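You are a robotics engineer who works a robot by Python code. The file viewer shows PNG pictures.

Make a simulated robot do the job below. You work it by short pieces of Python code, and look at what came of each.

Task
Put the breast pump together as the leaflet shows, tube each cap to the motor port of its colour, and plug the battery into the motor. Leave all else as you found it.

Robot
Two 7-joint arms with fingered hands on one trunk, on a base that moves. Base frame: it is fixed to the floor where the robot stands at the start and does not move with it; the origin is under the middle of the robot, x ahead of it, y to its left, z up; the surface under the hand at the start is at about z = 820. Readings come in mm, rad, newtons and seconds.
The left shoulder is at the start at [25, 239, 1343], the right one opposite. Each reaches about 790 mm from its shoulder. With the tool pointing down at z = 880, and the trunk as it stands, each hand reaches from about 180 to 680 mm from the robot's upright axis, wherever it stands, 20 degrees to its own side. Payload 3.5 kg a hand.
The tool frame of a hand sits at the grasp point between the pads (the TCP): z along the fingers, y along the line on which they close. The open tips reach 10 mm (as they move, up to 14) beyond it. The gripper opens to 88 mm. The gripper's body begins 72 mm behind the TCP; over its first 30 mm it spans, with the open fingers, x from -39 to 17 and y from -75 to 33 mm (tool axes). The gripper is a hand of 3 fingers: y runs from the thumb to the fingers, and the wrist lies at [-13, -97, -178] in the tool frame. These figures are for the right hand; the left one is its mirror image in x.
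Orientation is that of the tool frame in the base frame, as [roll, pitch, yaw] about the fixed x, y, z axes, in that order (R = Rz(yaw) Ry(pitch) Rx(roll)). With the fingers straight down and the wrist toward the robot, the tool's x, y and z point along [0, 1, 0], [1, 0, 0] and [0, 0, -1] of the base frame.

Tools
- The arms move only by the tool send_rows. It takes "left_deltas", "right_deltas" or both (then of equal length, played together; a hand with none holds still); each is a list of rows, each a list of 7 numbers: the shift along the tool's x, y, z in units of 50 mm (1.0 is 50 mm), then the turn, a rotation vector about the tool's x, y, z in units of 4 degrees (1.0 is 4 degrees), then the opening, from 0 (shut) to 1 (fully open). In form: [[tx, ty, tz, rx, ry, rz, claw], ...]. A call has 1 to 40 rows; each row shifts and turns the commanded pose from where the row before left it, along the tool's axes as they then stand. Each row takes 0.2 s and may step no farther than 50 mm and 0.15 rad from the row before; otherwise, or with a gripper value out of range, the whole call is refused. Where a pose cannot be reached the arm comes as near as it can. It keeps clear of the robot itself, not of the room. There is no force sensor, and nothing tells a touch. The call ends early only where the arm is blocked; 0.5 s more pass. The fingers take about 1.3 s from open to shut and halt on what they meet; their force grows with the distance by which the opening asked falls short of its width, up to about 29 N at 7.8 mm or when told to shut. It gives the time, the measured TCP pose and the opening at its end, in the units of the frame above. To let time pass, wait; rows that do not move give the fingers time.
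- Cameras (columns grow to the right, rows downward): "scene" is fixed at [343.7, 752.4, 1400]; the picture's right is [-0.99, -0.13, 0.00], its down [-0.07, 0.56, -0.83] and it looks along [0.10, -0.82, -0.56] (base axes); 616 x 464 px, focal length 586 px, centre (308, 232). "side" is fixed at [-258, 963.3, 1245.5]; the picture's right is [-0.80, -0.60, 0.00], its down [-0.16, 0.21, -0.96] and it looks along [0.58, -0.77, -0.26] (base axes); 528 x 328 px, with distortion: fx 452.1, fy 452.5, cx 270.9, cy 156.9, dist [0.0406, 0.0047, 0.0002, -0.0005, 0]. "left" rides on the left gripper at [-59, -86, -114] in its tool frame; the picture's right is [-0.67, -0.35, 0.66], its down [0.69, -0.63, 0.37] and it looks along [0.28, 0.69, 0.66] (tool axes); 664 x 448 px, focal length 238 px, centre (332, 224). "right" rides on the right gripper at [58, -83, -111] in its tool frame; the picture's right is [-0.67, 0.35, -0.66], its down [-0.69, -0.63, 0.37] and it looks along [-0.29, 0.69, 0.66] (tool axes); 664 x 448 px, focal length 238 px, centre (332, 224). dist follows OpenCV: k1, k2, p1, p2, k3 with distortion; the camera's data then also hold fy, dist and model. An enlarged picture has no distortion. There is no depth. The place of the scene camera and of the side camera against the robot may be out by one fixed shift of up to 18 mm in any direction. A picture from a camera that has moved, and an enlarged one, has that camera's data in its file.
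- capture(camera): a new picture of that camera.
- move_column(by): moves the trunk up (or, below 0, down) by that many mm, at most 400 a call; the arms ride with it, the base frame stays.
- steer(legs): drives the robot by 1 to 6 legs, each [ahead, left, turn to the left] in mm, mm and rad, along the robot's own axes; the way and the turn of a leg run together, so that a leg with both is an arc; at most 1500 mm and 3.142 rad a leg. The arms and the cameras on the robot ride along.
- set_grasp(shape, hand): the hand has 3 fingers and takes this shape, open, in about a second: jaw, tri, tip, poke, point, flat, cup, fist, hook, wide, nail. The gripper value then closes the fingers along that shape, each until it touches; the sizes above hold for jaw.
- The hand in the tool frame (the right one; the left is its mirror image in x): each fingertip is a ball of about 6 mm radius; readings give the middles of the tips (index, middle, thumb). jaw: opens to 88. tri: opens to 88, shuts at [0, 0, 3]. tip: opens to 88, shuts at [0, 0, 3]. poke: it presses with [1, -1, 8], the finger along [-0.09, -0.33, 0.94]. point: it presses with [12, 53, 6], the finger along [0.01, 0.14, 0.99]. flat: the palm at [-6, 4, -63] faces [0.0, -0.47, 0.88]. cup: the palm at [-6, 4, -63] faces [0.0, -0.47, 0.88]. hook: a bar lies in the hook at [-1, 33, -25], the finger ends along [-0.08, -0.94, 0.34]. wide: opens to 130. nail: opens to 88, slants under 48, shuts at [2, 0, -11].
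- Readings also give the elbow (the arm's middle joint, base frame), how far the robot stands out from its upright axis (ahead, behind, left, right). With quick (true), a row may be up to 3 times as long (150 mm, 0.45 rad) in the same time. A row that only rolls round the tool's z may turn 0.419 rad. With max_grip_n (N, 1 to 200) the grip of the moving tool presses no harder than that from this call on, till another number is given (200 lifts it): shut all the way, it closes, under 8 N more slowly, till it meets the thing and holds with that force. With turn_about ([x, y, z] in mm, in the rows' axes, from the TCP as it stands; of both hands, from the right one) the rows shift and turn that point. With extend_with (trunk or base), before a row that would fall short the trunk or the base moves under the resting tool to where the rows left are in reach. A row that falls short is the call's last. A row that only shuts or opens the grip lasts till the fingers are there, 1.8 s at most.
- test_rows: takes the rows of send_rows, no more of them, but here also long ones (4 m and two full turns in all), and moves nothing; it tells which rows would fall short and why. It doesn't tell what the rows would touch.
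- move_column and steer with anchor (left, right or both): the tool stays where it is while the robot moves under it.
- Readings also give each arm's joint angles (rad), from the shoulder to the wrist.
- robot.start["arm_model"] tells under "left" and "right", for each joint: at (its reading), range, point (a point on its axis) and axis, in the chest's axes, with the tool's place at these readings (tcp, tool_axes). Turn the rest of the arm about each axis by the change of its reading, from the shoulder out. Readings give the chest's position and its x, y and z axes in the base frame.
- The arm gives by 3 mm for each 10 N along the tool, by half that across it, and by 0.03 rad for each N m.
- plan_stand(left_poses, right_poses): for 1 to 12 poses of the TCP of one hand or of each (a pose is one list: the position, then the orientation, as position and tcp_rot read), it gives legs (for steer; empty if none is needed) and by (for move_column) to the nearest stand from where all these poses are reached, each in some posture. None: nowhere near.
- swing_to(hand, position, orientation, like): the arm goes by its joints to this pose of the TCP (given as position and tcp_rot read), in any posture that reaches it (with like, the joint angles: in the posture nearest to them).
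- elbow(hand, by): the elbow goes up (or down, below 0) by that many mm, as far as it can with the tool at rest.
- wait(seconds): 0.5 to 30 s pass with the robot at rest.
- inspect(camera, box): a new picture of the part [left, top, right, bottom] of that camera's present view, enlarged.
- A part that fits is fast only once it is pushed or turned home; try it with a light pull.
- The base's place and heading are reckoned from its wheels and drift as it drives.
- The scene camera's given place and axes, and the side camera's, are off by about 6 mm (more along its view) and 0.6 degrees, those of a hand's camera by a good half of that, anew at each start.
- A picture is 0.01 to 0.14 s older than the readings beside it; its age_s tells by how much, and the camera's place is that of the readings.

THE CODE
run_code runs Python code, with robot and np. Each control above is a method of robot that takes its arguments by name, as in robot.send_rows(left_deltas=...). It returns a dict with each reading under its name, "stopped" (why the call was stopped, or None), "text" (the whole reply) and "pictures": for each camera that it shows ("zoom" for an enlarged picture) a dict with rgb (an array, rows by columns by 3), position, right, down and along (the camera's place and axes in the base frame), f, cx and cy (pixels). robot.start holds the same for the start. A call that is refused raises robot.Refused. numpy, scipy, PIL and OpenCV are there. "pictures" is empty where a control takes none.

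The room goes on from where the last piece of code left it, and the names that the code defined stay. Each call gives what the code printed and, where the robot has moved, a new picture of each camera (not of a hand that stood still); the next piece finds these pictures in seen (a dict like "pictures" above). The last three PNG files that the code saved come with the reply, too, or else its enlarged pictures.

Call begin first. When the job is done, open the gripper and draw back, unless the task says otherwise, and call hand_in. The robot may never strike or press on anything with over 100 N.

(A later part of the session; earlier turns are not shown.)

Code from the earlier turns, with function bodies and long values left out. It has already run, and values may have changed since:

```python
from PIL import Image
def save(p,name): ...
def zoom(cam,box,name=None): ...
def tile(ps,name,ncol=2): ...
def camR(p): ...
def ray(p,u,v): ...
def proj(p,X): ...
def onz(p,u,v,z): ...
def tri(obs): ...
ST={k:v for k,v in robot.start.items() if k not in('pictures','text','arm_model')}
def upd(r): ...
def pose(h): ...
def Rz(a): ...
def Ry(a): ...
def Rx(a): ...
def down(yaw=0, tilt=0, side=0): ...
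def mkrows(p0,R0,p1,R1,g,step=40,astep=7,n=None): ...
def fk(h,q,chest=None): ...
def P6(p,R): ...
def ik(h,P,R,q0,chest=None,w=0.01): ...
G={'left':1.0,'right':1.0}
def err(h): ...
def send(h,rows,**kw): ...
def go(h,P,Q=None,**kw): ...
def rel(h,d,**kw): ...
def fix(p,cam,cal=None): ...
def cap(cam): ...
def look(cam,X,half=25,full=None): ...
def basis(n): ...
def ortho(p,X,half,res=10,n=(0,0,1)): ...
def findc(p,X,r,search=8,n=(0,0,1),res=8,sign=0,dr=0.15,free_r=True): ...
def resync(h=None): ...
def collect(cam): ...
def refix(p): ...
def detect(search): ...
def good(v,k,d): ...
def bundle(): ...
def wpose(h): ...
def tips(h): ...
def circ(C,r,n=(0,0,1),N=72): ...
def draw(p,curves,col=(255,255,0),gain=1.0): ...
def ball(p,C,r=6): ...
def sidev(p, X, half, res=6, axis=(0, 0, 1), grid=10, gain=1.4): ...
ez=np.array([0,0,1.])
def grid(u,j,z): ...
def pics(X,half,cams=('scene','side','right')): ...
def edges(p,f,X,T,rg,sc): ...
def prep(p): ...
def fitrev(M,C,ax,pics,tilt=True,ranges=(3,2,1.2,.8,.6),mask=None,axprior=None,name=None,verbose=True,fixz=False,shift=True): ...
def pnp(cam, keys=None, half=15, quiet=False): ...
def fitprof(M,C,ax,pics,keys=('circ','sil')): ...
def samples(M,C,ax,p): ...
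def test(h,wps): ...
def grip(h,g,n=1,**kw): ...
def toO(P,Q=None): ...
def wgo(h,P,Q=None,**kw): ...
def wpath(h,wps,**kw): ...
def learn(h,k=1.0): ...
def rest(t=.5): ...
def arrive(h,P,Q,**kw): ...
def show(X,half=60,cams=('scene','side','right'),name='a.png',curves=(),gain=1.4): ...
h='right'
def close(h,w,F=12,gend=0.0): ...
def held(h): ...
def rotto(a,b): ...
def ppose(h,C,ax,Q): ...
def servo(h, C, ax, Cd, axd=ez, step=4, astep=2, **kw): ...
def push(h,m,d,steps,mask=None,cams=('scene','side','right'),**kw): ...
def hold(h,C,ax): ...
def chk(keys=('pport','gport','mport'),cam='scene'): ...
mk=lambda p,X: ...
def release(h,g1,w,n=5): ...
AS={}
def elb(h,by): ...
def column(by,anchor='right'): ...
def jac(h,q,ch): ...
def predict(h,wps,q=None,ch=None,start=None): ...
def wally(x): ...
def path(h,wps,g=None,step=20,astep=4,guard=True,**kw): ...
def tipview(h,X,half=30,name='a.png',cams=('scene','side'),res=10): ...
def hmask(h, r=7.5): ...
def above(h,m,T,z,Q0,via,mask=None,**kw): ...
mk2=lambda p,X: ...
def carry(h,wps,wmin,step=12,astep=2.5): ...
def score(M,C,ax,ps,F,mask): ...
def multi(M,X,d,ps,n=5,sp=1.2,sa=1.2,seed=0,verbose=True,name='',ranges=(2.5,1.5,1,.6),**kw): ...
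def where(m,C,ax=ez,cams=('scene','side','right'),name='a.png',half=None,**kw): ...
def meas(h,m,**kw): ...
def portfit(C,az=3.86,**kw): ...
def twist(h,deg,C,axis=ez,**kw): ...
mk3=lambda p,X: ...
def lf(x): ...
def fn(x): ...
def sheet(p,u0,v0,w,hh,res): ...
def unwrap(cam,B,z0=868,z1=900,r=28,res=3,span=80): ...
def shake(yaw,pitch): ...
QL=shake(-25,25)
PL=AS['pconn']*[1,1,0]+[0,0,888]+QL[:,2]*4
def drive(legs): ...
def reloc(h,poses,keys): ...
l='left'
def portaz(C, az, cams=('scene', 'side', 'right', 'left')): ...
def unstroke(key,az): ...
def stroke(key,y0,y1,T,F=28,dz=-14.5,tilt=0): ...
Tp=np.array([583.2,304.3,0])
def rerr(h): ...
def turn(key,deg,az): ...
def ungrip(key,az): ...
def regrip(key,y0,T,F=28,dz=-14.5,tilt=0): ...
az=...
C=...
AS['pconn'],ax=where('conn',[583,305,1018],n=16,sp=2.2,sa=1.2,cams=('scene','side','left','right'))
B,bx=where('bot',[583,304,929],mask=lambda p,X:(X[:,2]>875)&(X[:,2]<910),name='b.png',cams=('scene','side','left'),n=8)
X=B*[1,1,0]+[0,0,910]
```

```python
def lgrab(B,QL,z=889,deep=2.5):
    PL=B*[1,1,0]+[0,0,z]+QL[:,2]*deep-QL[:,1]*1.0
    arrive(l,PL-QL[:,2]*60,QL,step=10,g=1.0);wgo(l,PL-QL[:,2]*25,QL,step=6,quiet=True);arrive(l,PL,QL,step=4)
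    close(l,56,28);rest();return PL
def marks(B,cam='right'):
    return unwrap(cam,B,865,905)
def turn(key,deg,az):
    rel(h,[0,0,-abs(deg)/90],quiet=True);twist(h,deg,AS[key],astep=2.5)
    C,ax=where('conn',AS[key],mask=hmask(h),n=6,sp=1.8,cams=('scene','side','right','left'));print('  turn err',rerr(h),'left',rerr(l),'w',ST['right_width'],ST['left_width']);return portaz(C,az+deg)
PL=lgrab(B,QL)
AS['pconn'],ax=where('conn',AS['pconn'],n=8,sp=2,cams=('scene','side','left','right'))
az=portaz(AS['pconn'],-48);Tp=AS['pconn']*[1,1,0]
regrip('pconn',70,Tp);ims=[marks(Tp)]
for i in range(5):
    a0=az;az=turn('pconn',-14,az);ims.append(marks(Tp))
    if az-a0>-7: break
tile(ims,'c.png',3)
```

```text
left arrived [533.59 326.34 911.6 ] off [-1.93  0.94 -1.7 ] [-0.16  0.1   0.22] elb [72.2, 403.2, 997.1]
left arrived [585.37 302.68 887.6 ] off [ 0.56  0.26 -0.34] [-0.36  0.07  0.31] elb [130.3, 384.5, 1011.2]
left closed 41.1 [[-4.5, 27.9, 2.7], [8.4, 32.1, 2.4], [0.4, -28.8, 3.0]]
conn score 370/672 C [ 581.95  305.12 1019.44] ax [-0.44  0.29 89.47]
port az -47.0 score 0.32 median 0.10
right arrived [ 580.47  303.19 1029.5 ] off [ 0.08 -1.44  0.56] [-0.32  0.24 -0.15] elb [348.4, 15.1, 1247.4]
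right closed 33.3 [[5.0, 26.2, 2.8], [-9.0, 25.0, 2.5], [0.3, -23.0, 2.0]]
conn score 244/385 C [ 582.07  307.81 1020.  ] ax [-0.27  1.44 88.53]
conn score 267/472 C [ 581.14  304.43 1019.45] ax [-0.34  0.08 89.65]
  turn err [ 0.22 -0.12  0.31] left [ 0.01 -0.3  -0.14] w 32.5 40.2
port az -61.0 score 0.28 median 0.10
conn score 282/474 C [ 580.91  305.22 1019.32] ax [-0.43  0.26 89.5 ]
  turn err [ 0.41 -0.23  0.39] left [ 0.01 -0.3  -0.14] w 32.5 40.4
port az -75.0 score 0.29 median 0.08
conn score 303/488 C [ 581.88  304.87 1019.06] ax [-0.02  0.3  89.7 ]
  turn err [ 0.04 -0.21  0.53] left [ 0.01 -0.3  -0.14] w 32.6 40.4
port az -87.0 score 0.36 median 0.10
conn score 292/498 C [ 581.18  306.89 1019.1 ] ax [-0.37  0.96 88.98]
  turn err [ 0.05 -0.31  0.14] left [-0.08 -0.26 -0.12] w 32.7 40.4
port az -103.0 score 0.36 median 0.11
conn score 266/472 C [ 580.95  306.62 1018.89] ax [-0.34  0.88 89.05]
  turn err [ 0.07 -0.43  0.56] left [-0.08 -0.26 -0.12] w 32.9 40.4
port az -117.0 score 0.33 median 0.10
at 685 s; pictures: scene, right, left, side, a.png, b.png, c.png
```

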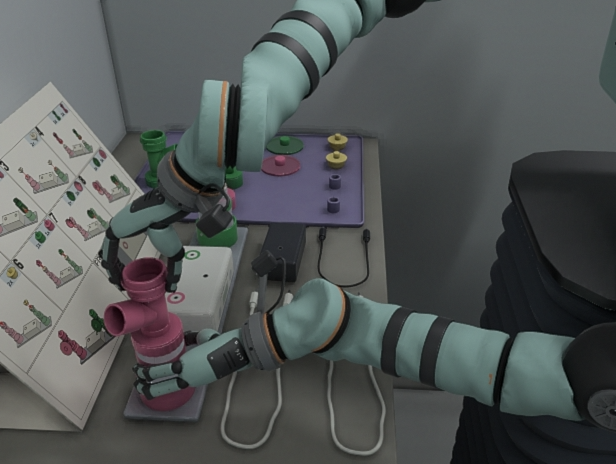

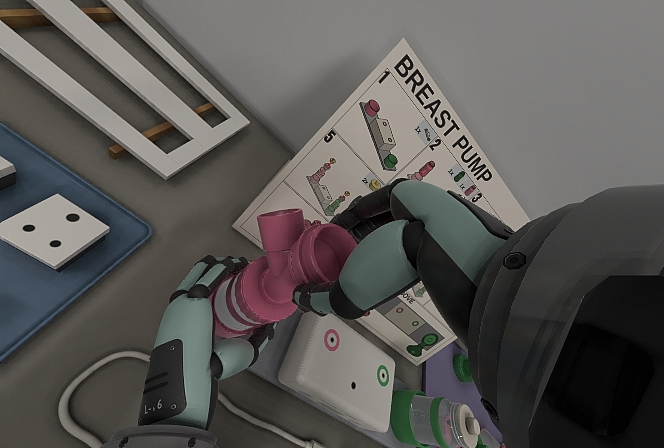

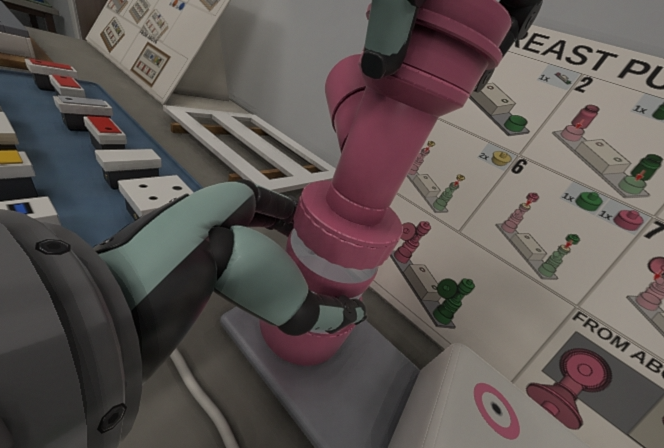

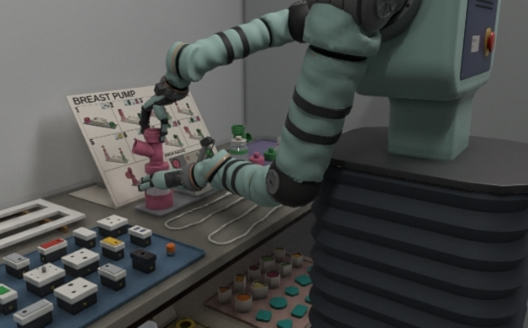

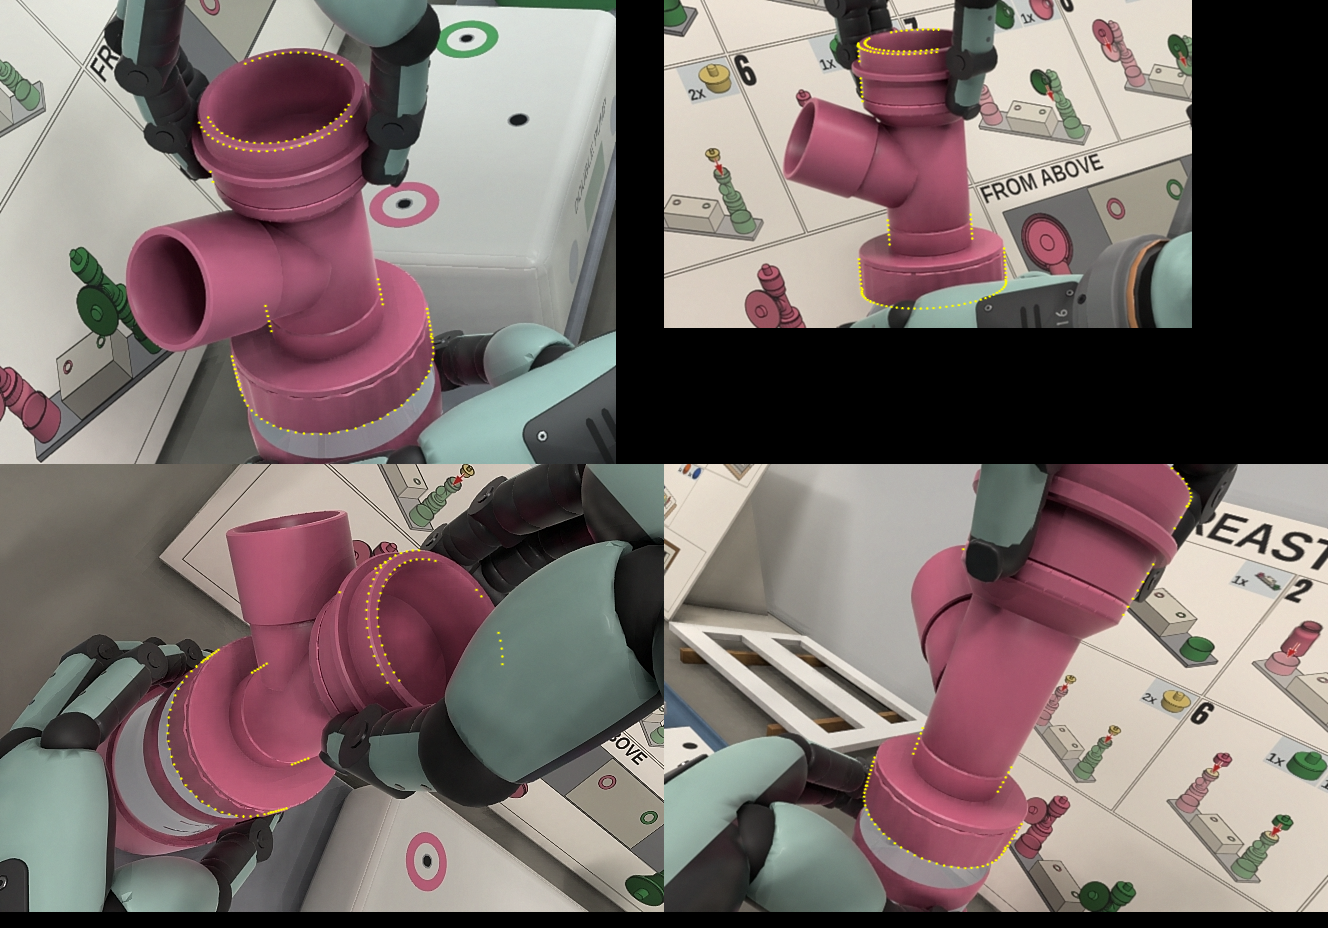

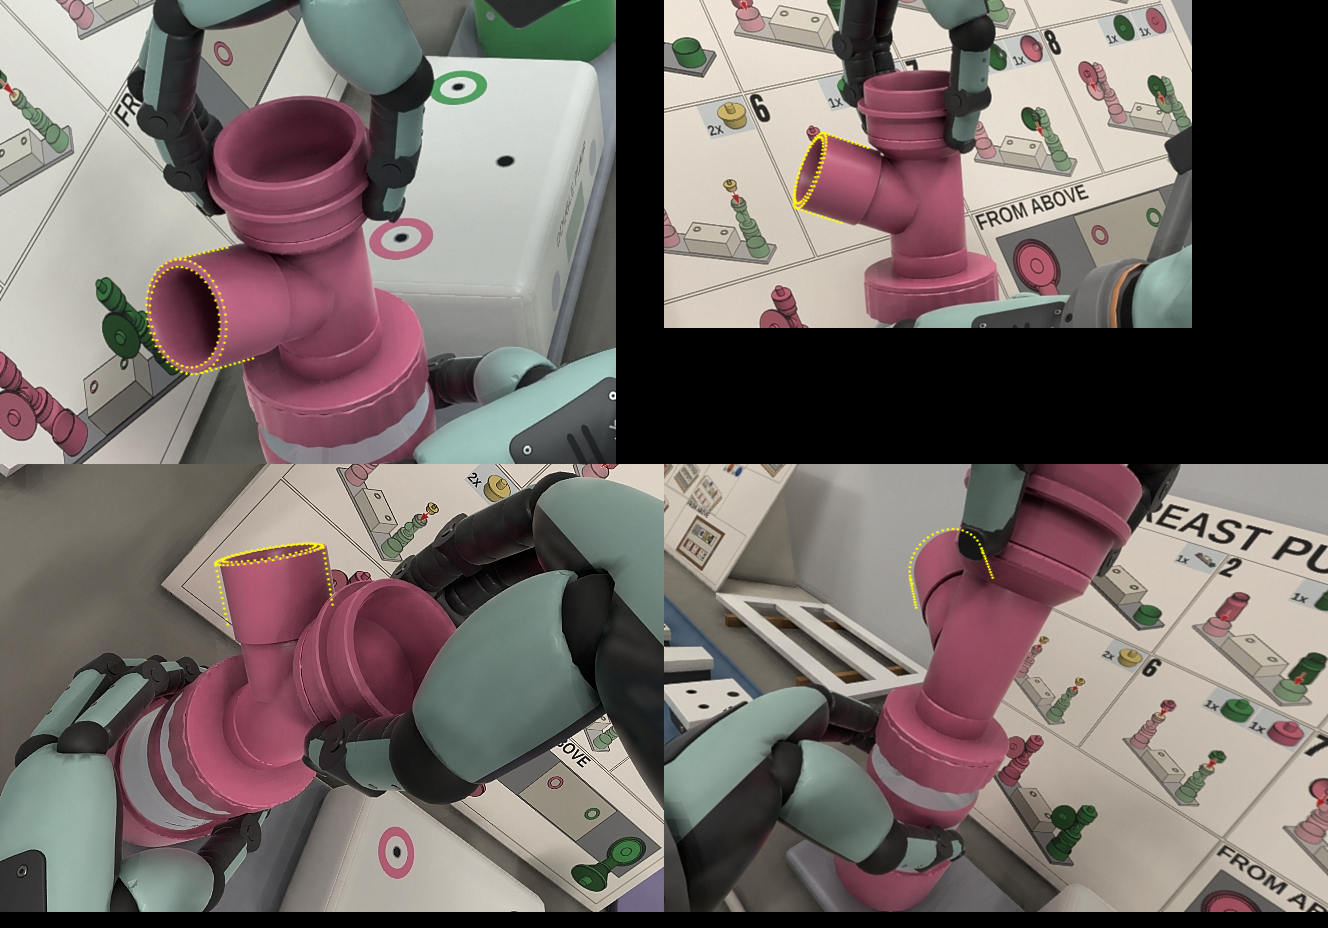

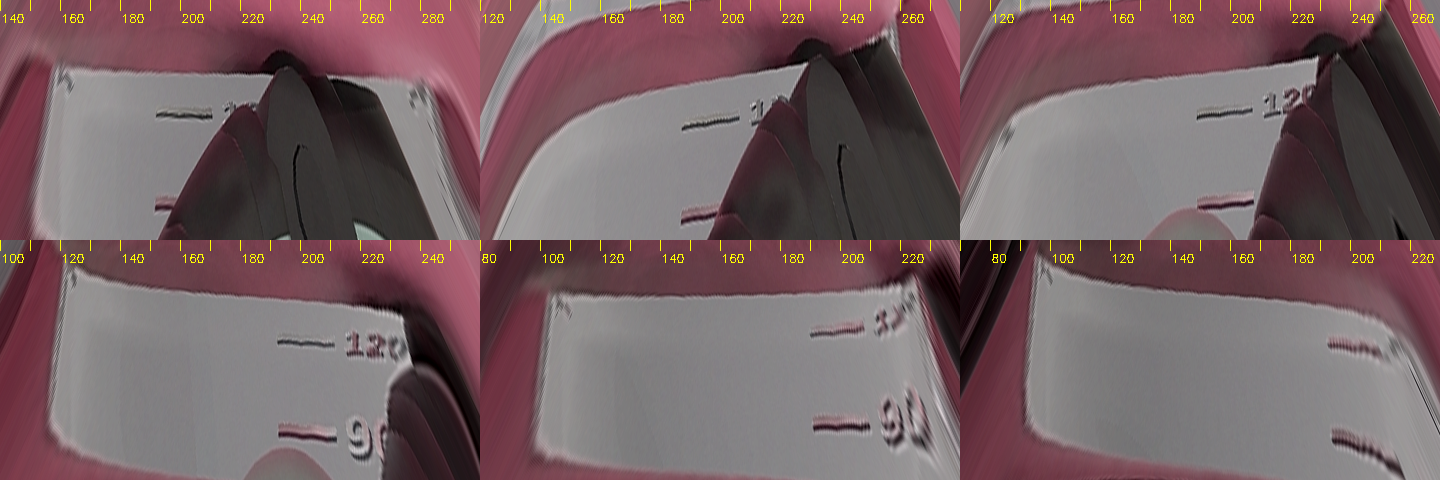

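```python
print(az, AS, Tp)
print(wpose('right'), wpose('left'), G)
```

```text
-117.0 {'pbot': array([581.78, 304.11, 929.08]), 'gbot': array([604.42, -16.36, 929.32]), 'gvalve': array([604.58, -16.99, 931.98]), 'pvalve': array([582.59, 303.94, 931.62]), 'pconn': array([ 581.95,  305.12, 1020.  ])} [581.95 305.12   0.  ]
(array([ 577.97,  306.29, 1002.6 ]), array([[-0.01,  1.  ,  0.03],
       [ 1.  ,  0.01,  0.02],
       [ 0.02,  0.03, -1.  ]])) (array([584.57, 301.58, 888.1 ]), array([[-0.38,  0.42,  0.82],
       [ 0.17,  0.91, -0.38],
       [-0.91, -0.  , -0.42]])) {'left': 0.0, 'right': 0.0}
at 685 s; pictures: none, as the robot has not moved
```

```python
show(AS['pconn']+[0,0,-70],110,('scene','side','right','left'),'a.png')
```

```text
at 685 s; pictures: a.png
```

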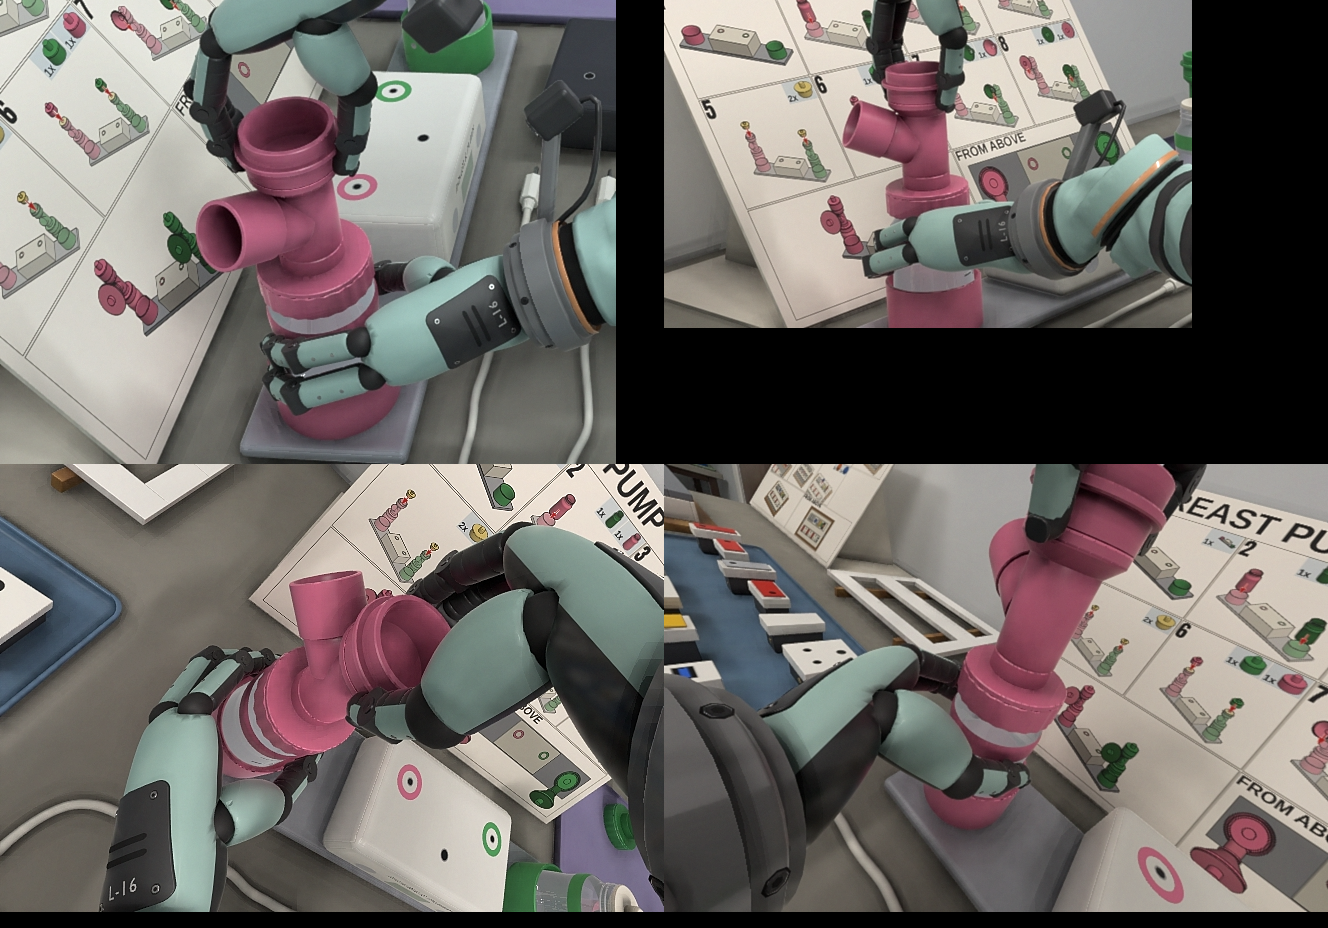

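```python
az=turn('pconn',-10,az)
az=ungrip('pconn',az)
print(AS['pconn'])
```

```text
conn score 263/465 C [ 581.43  306.11 1018.61] ax [-0.18  0.77 89.21]
  turn err [-0.03 -0.24  0.31] left [-0.12 -0.24 -0.11] w 32.9 40.4
port az -125.0 score 0.32 median 0.08
right open 59.6
conn score 316/539 C [ 581.39  304.76 1018.61] ax [-0.29  0.19 89.66]
port az -127.0 score 0.35 median 0.08
[ 581.39  304.76 1018.61]
at 692 s; pictures: scene, right, side, a.png, b.png
```

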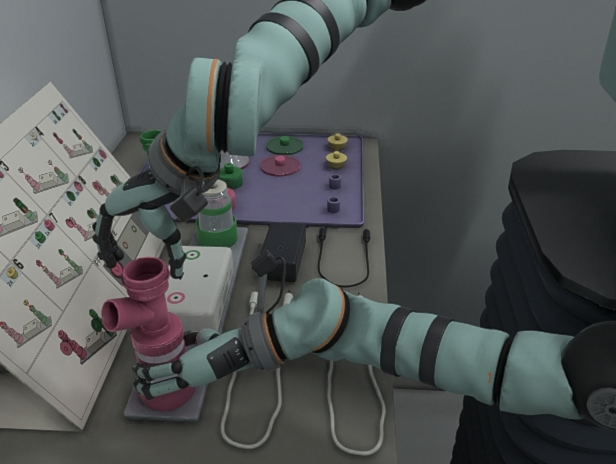

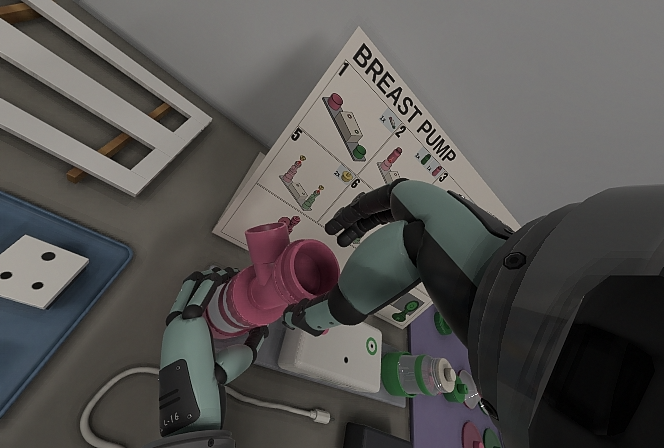

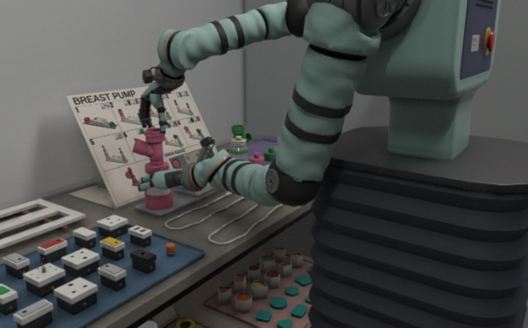

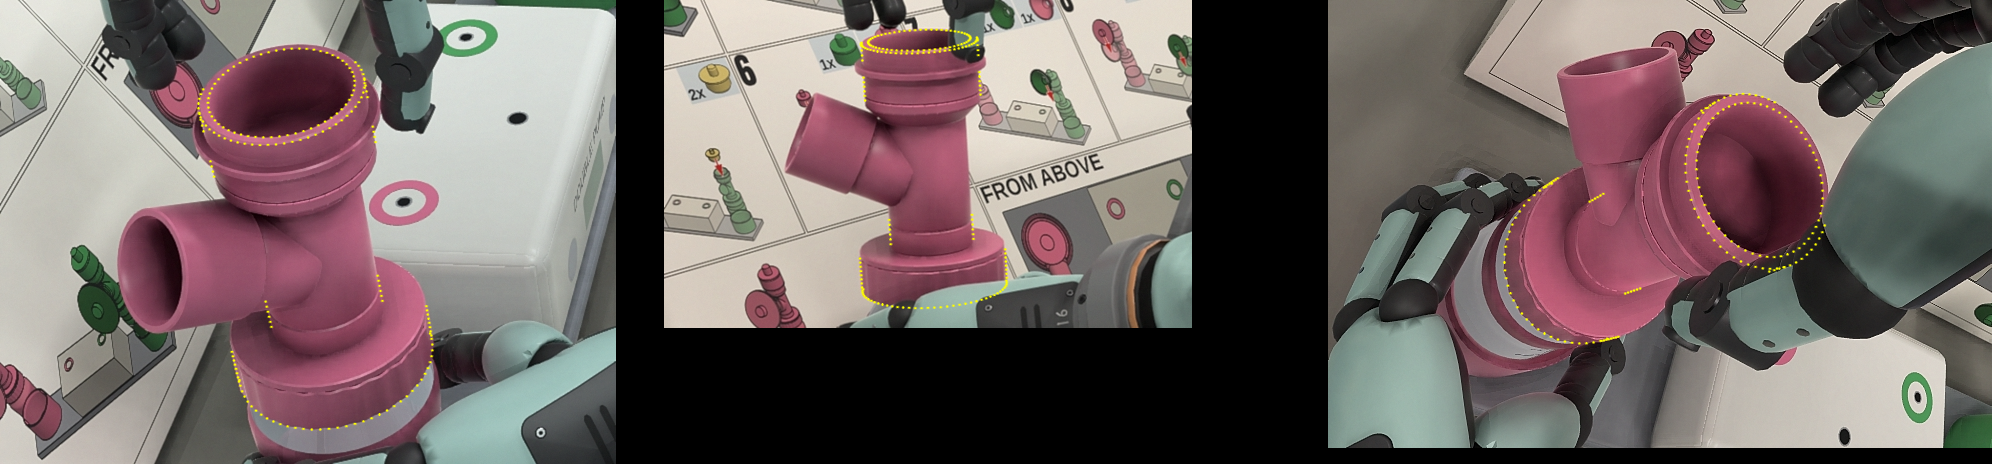

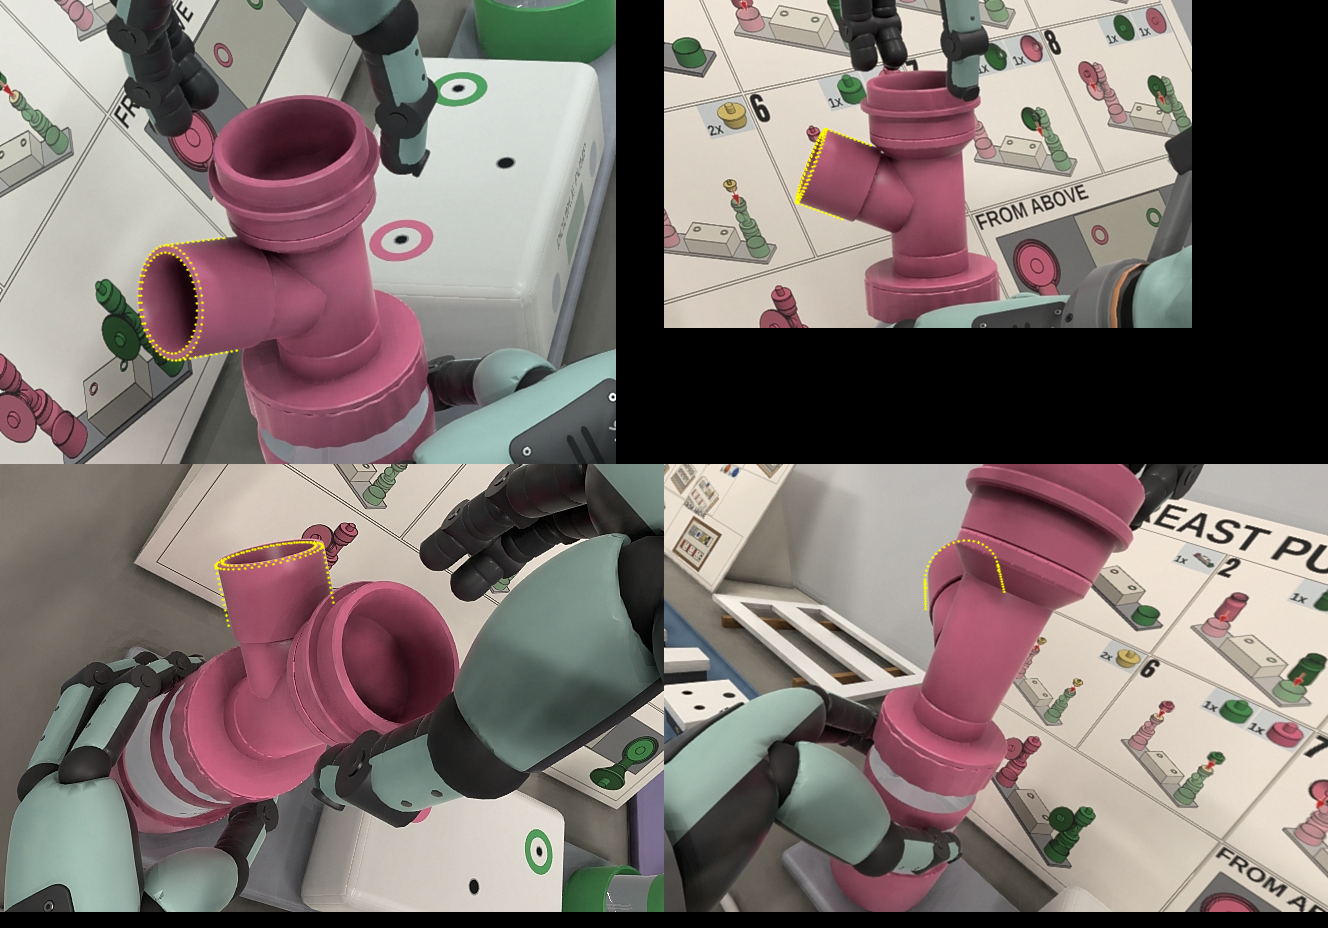

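```python
Tp=AS['pconn'].copy()
regrip('pconn',12,Tp)
az=turn('pconn',-24,az)
az=ungrip('pconn',az)
print(AS['pconn'],ST['right_elbow'] if 'right_elbow' in ST else [k for k in ST])
```

```text
right arrived [ 580.47  304.99 1026.7 ] off [ 0.33 -0.84 -1.41] [-0.07  0.31  0.21] elb [346.3, 27.3, 1279.7]
right closed 34.1 [[5.2, 25.9, 3.5], [-9.4, 25.5, 2.8], [-0.9, -23.3, 2.1]]
conn score 259/395 C [ 582.7   307.22 1019.47] ax [ 0.37  1.24 88.71]
conn score 268/474 C [ 581.94  304.51 1018.42] ax [-0.05  0.09 89.9 ]
  turn err [ 0.16 -0.3   0.19] left [-0.12 -0.37 -0.12] w 34.2 39.9
port az -151.0 score 0.46 median 0.11
right open 60.8
conn score 343/557 C [ 581.07  304.8  1018.39] ax [-0.4   0.14 89.57]
port az -151.0 score 0.31 median 0.08
[ 581.07  304.8  1018.39] [334.4, 66.2, 1277.6]
at 710 s; pictures: scene, right, side, a.png, b.png
```

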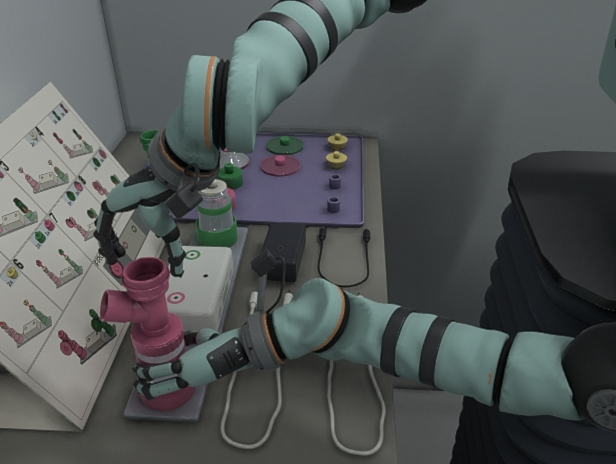

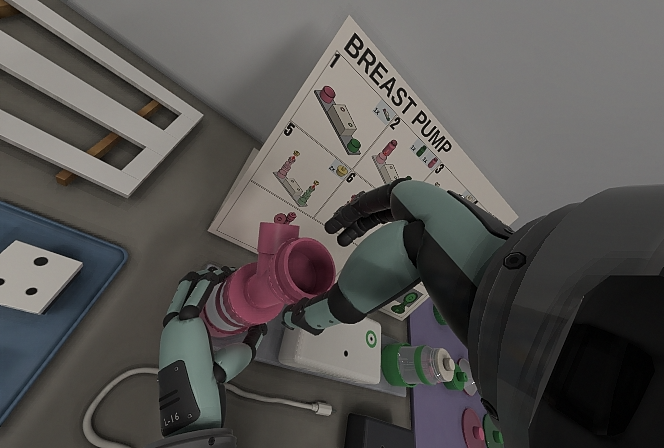

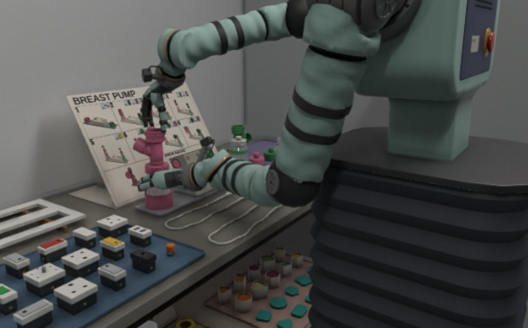

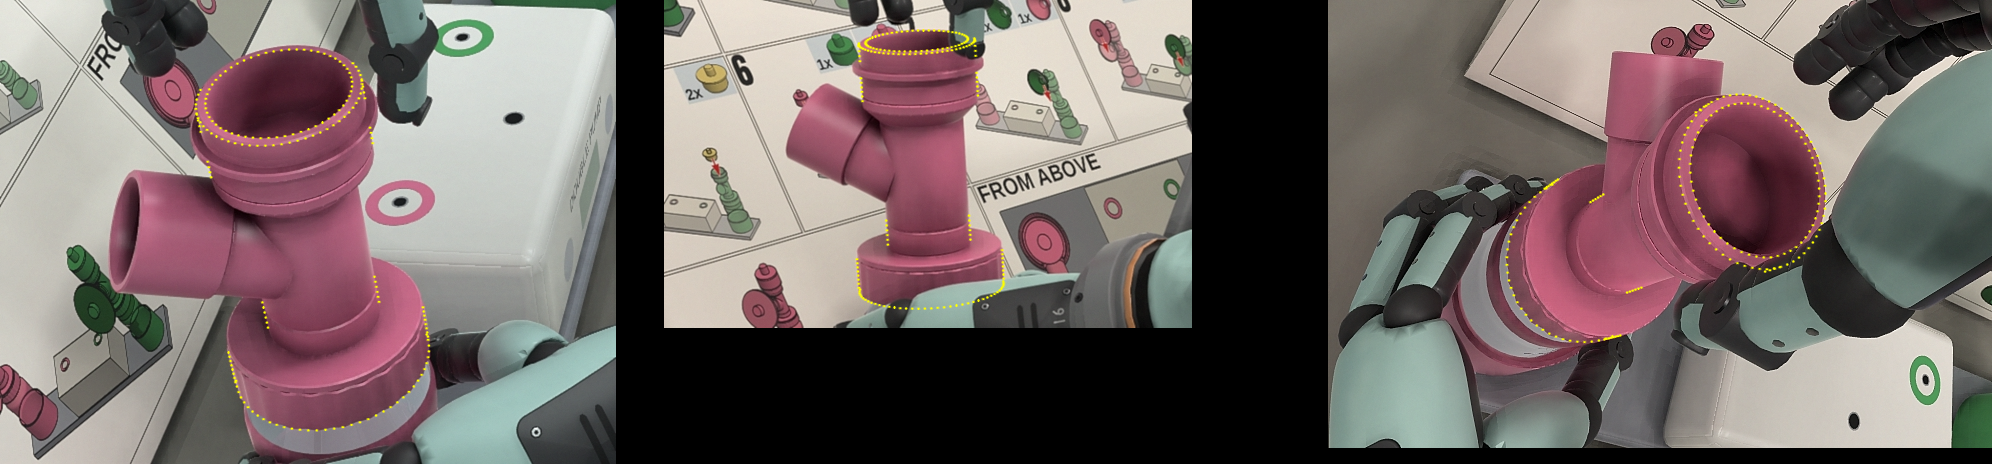

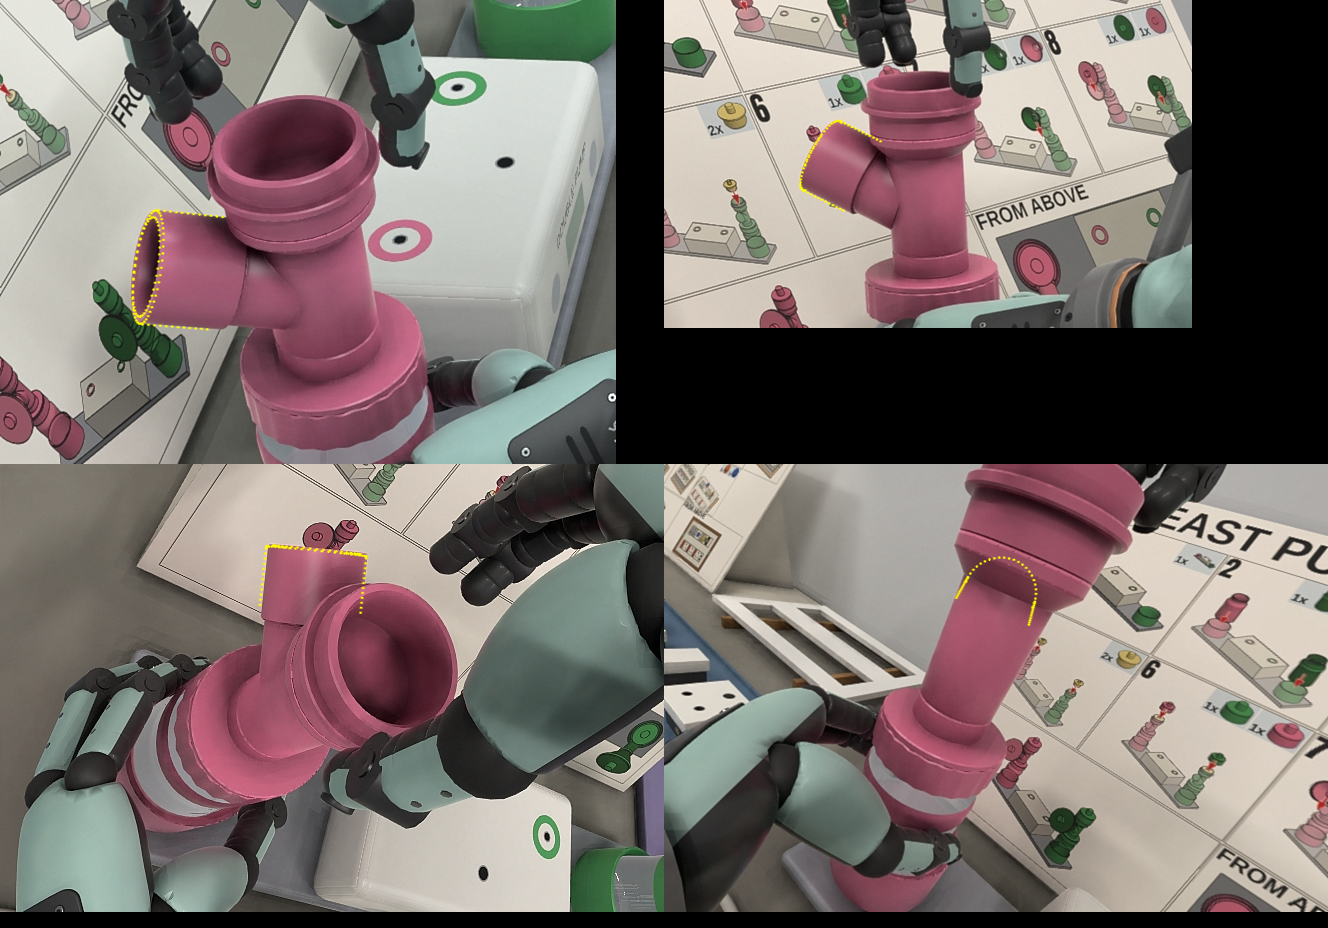

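```python
Tp=AS['pconn'].copy()
regrip('pconn',75,Tp)
for i in range(3):
    az=turn('pconn',-20,az)
    if abs(rerr(h)[2])>1.2 or abs(rerr(l)[2])>1.2: break
```

```text
right arrived [ 579.77  304.49 1027.7 ] off [ 0.21  0.31 -0.19] [-0.11  0.15  0.01] elb [346.1, 25.2, 1244.5]
right closed 33.8 [[3.6, 26.1, 2.8], [-9.8, 24.4, 3.0], [0.2, -23.2, 1.4]]
conn score 241/380 C [ 578.94  306.87 1018.92] ax [-1.28  0.92 88.42]
conn score 295/482 C [ 582.02  303.55 1018.32] ax [ 0.04 -0.1  89.9 ]
  turn err [ 0.17 -0.19  0.27] left [-0.05 -0.27 -0.18] w 33.3 39.8
port az -170.0 score 0.37 median 0.09
conn score 294/481 C [ 582.25  304.57 1018.22] ax [ 0.14  0.31 89.66]
  turn err [-0.02 -0.49  0.62] left [-0.12 -0.24 -0.74] w 32.8 39.7
port az -186.0 score 0.36 median 0.08
conn score 315/496 C [ 581.98  304.15 1018.21] ax [ 0.39  0.09 89.6 ]
  turn err [-0.08 -0.26  1.15] left [ 0.14 -0.37 -0.97] w 32.8 40.3
port az -201.0 score 0.21 median 0.08
at 729 s; pictures: scene, right, side, a.png, b.png
```

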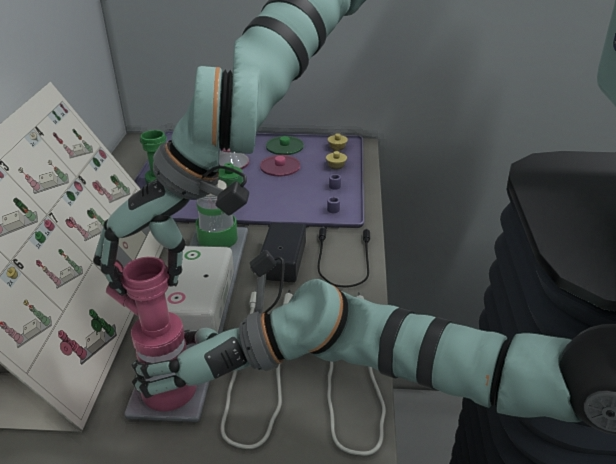

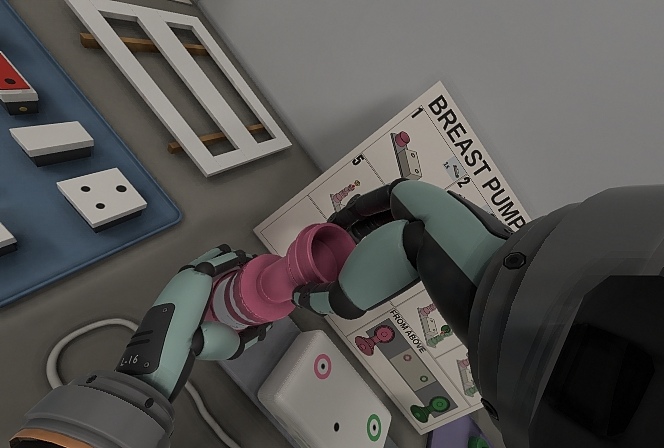

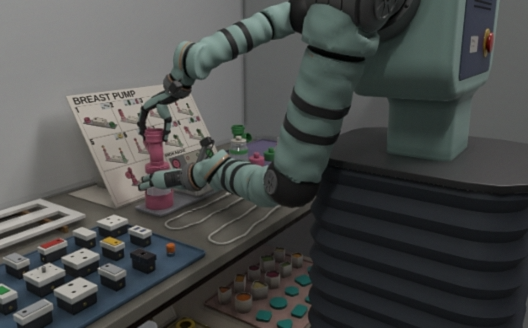

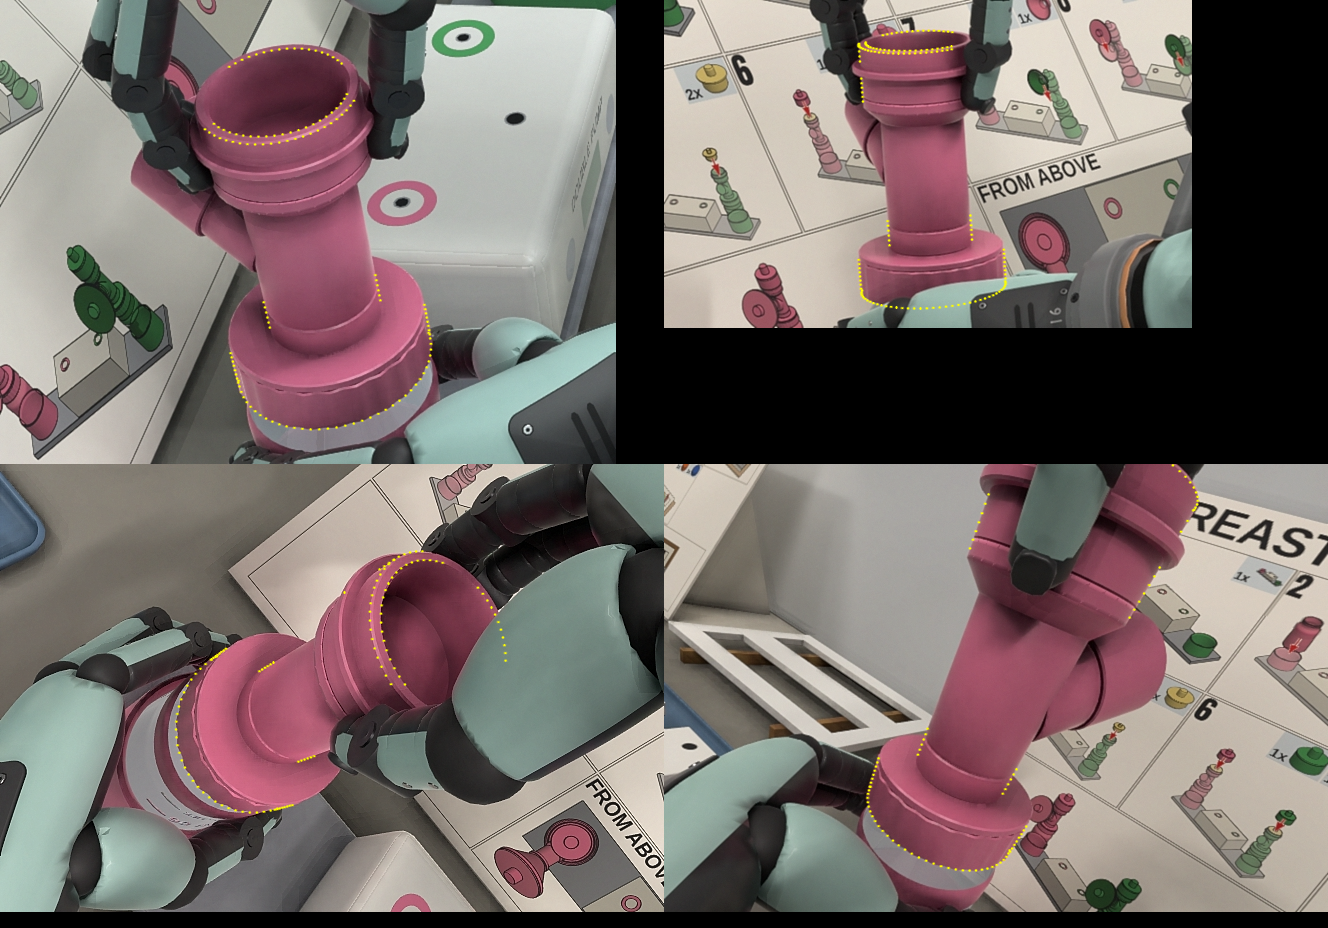

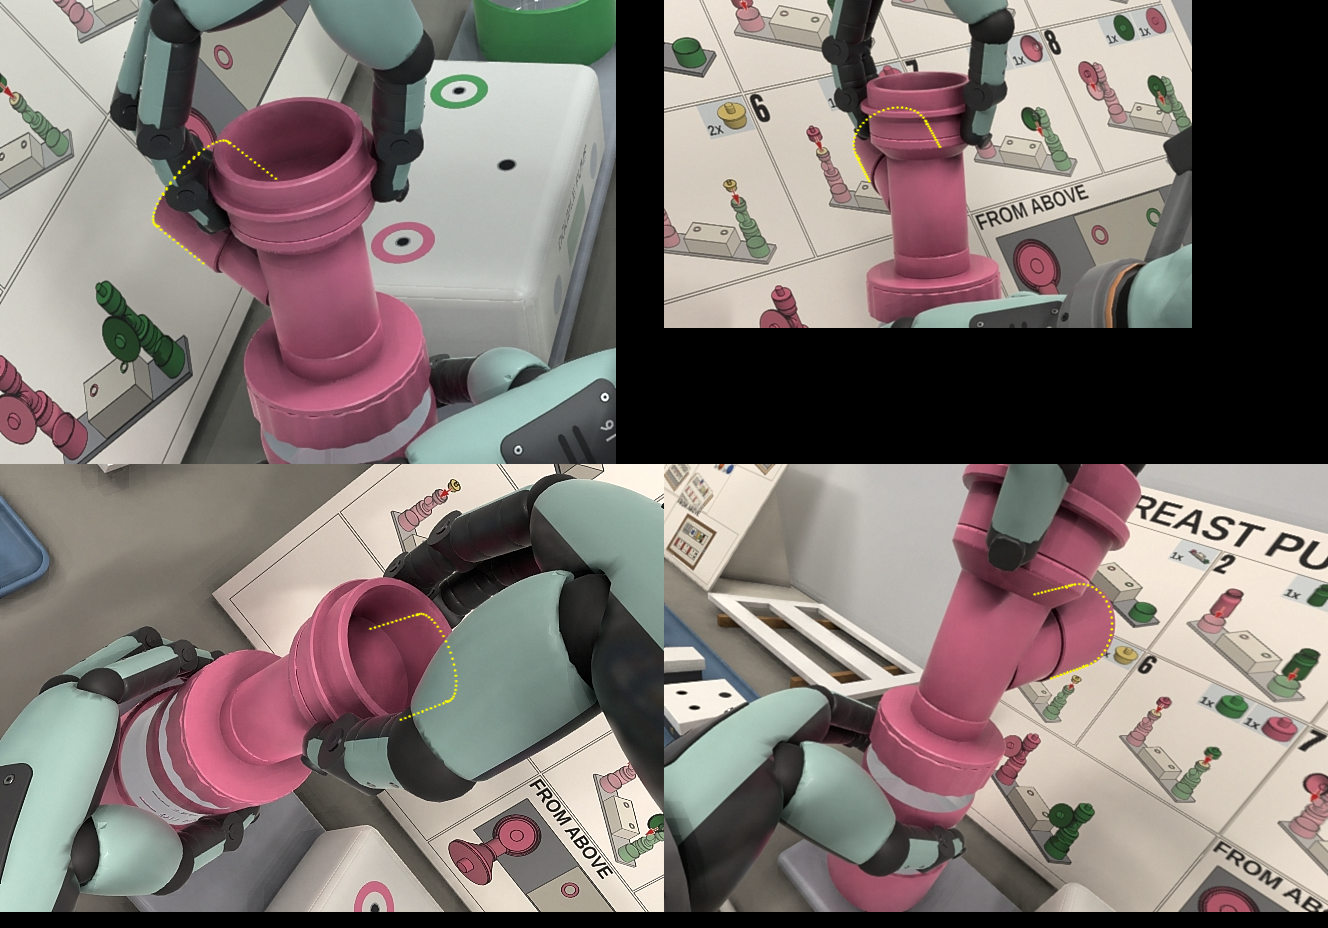

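```python
B=AS['pconn'].copy()
m0=unwrap('right',B,865,918);k0=unwrap('left',B,865,935)
twist(h,-12,AS['pconn'],astep=2)
print(rerr(h),rerr(l))
az=portaz(np.r_[B[:2],1018.2],az-5)
m1=unwrap('right',B,865,918);k1=unwrap('left',B,865,935)
tile([m0,m1,k0,k1],'a.png',2)
```

```text
[-0.01 -0.52  1.57] [-0.06 -0.34 -1.28]
port az -213.0 score 0.17 median 0.06
at 732 s; pictures: scene, right, side, b.png, a.png
```

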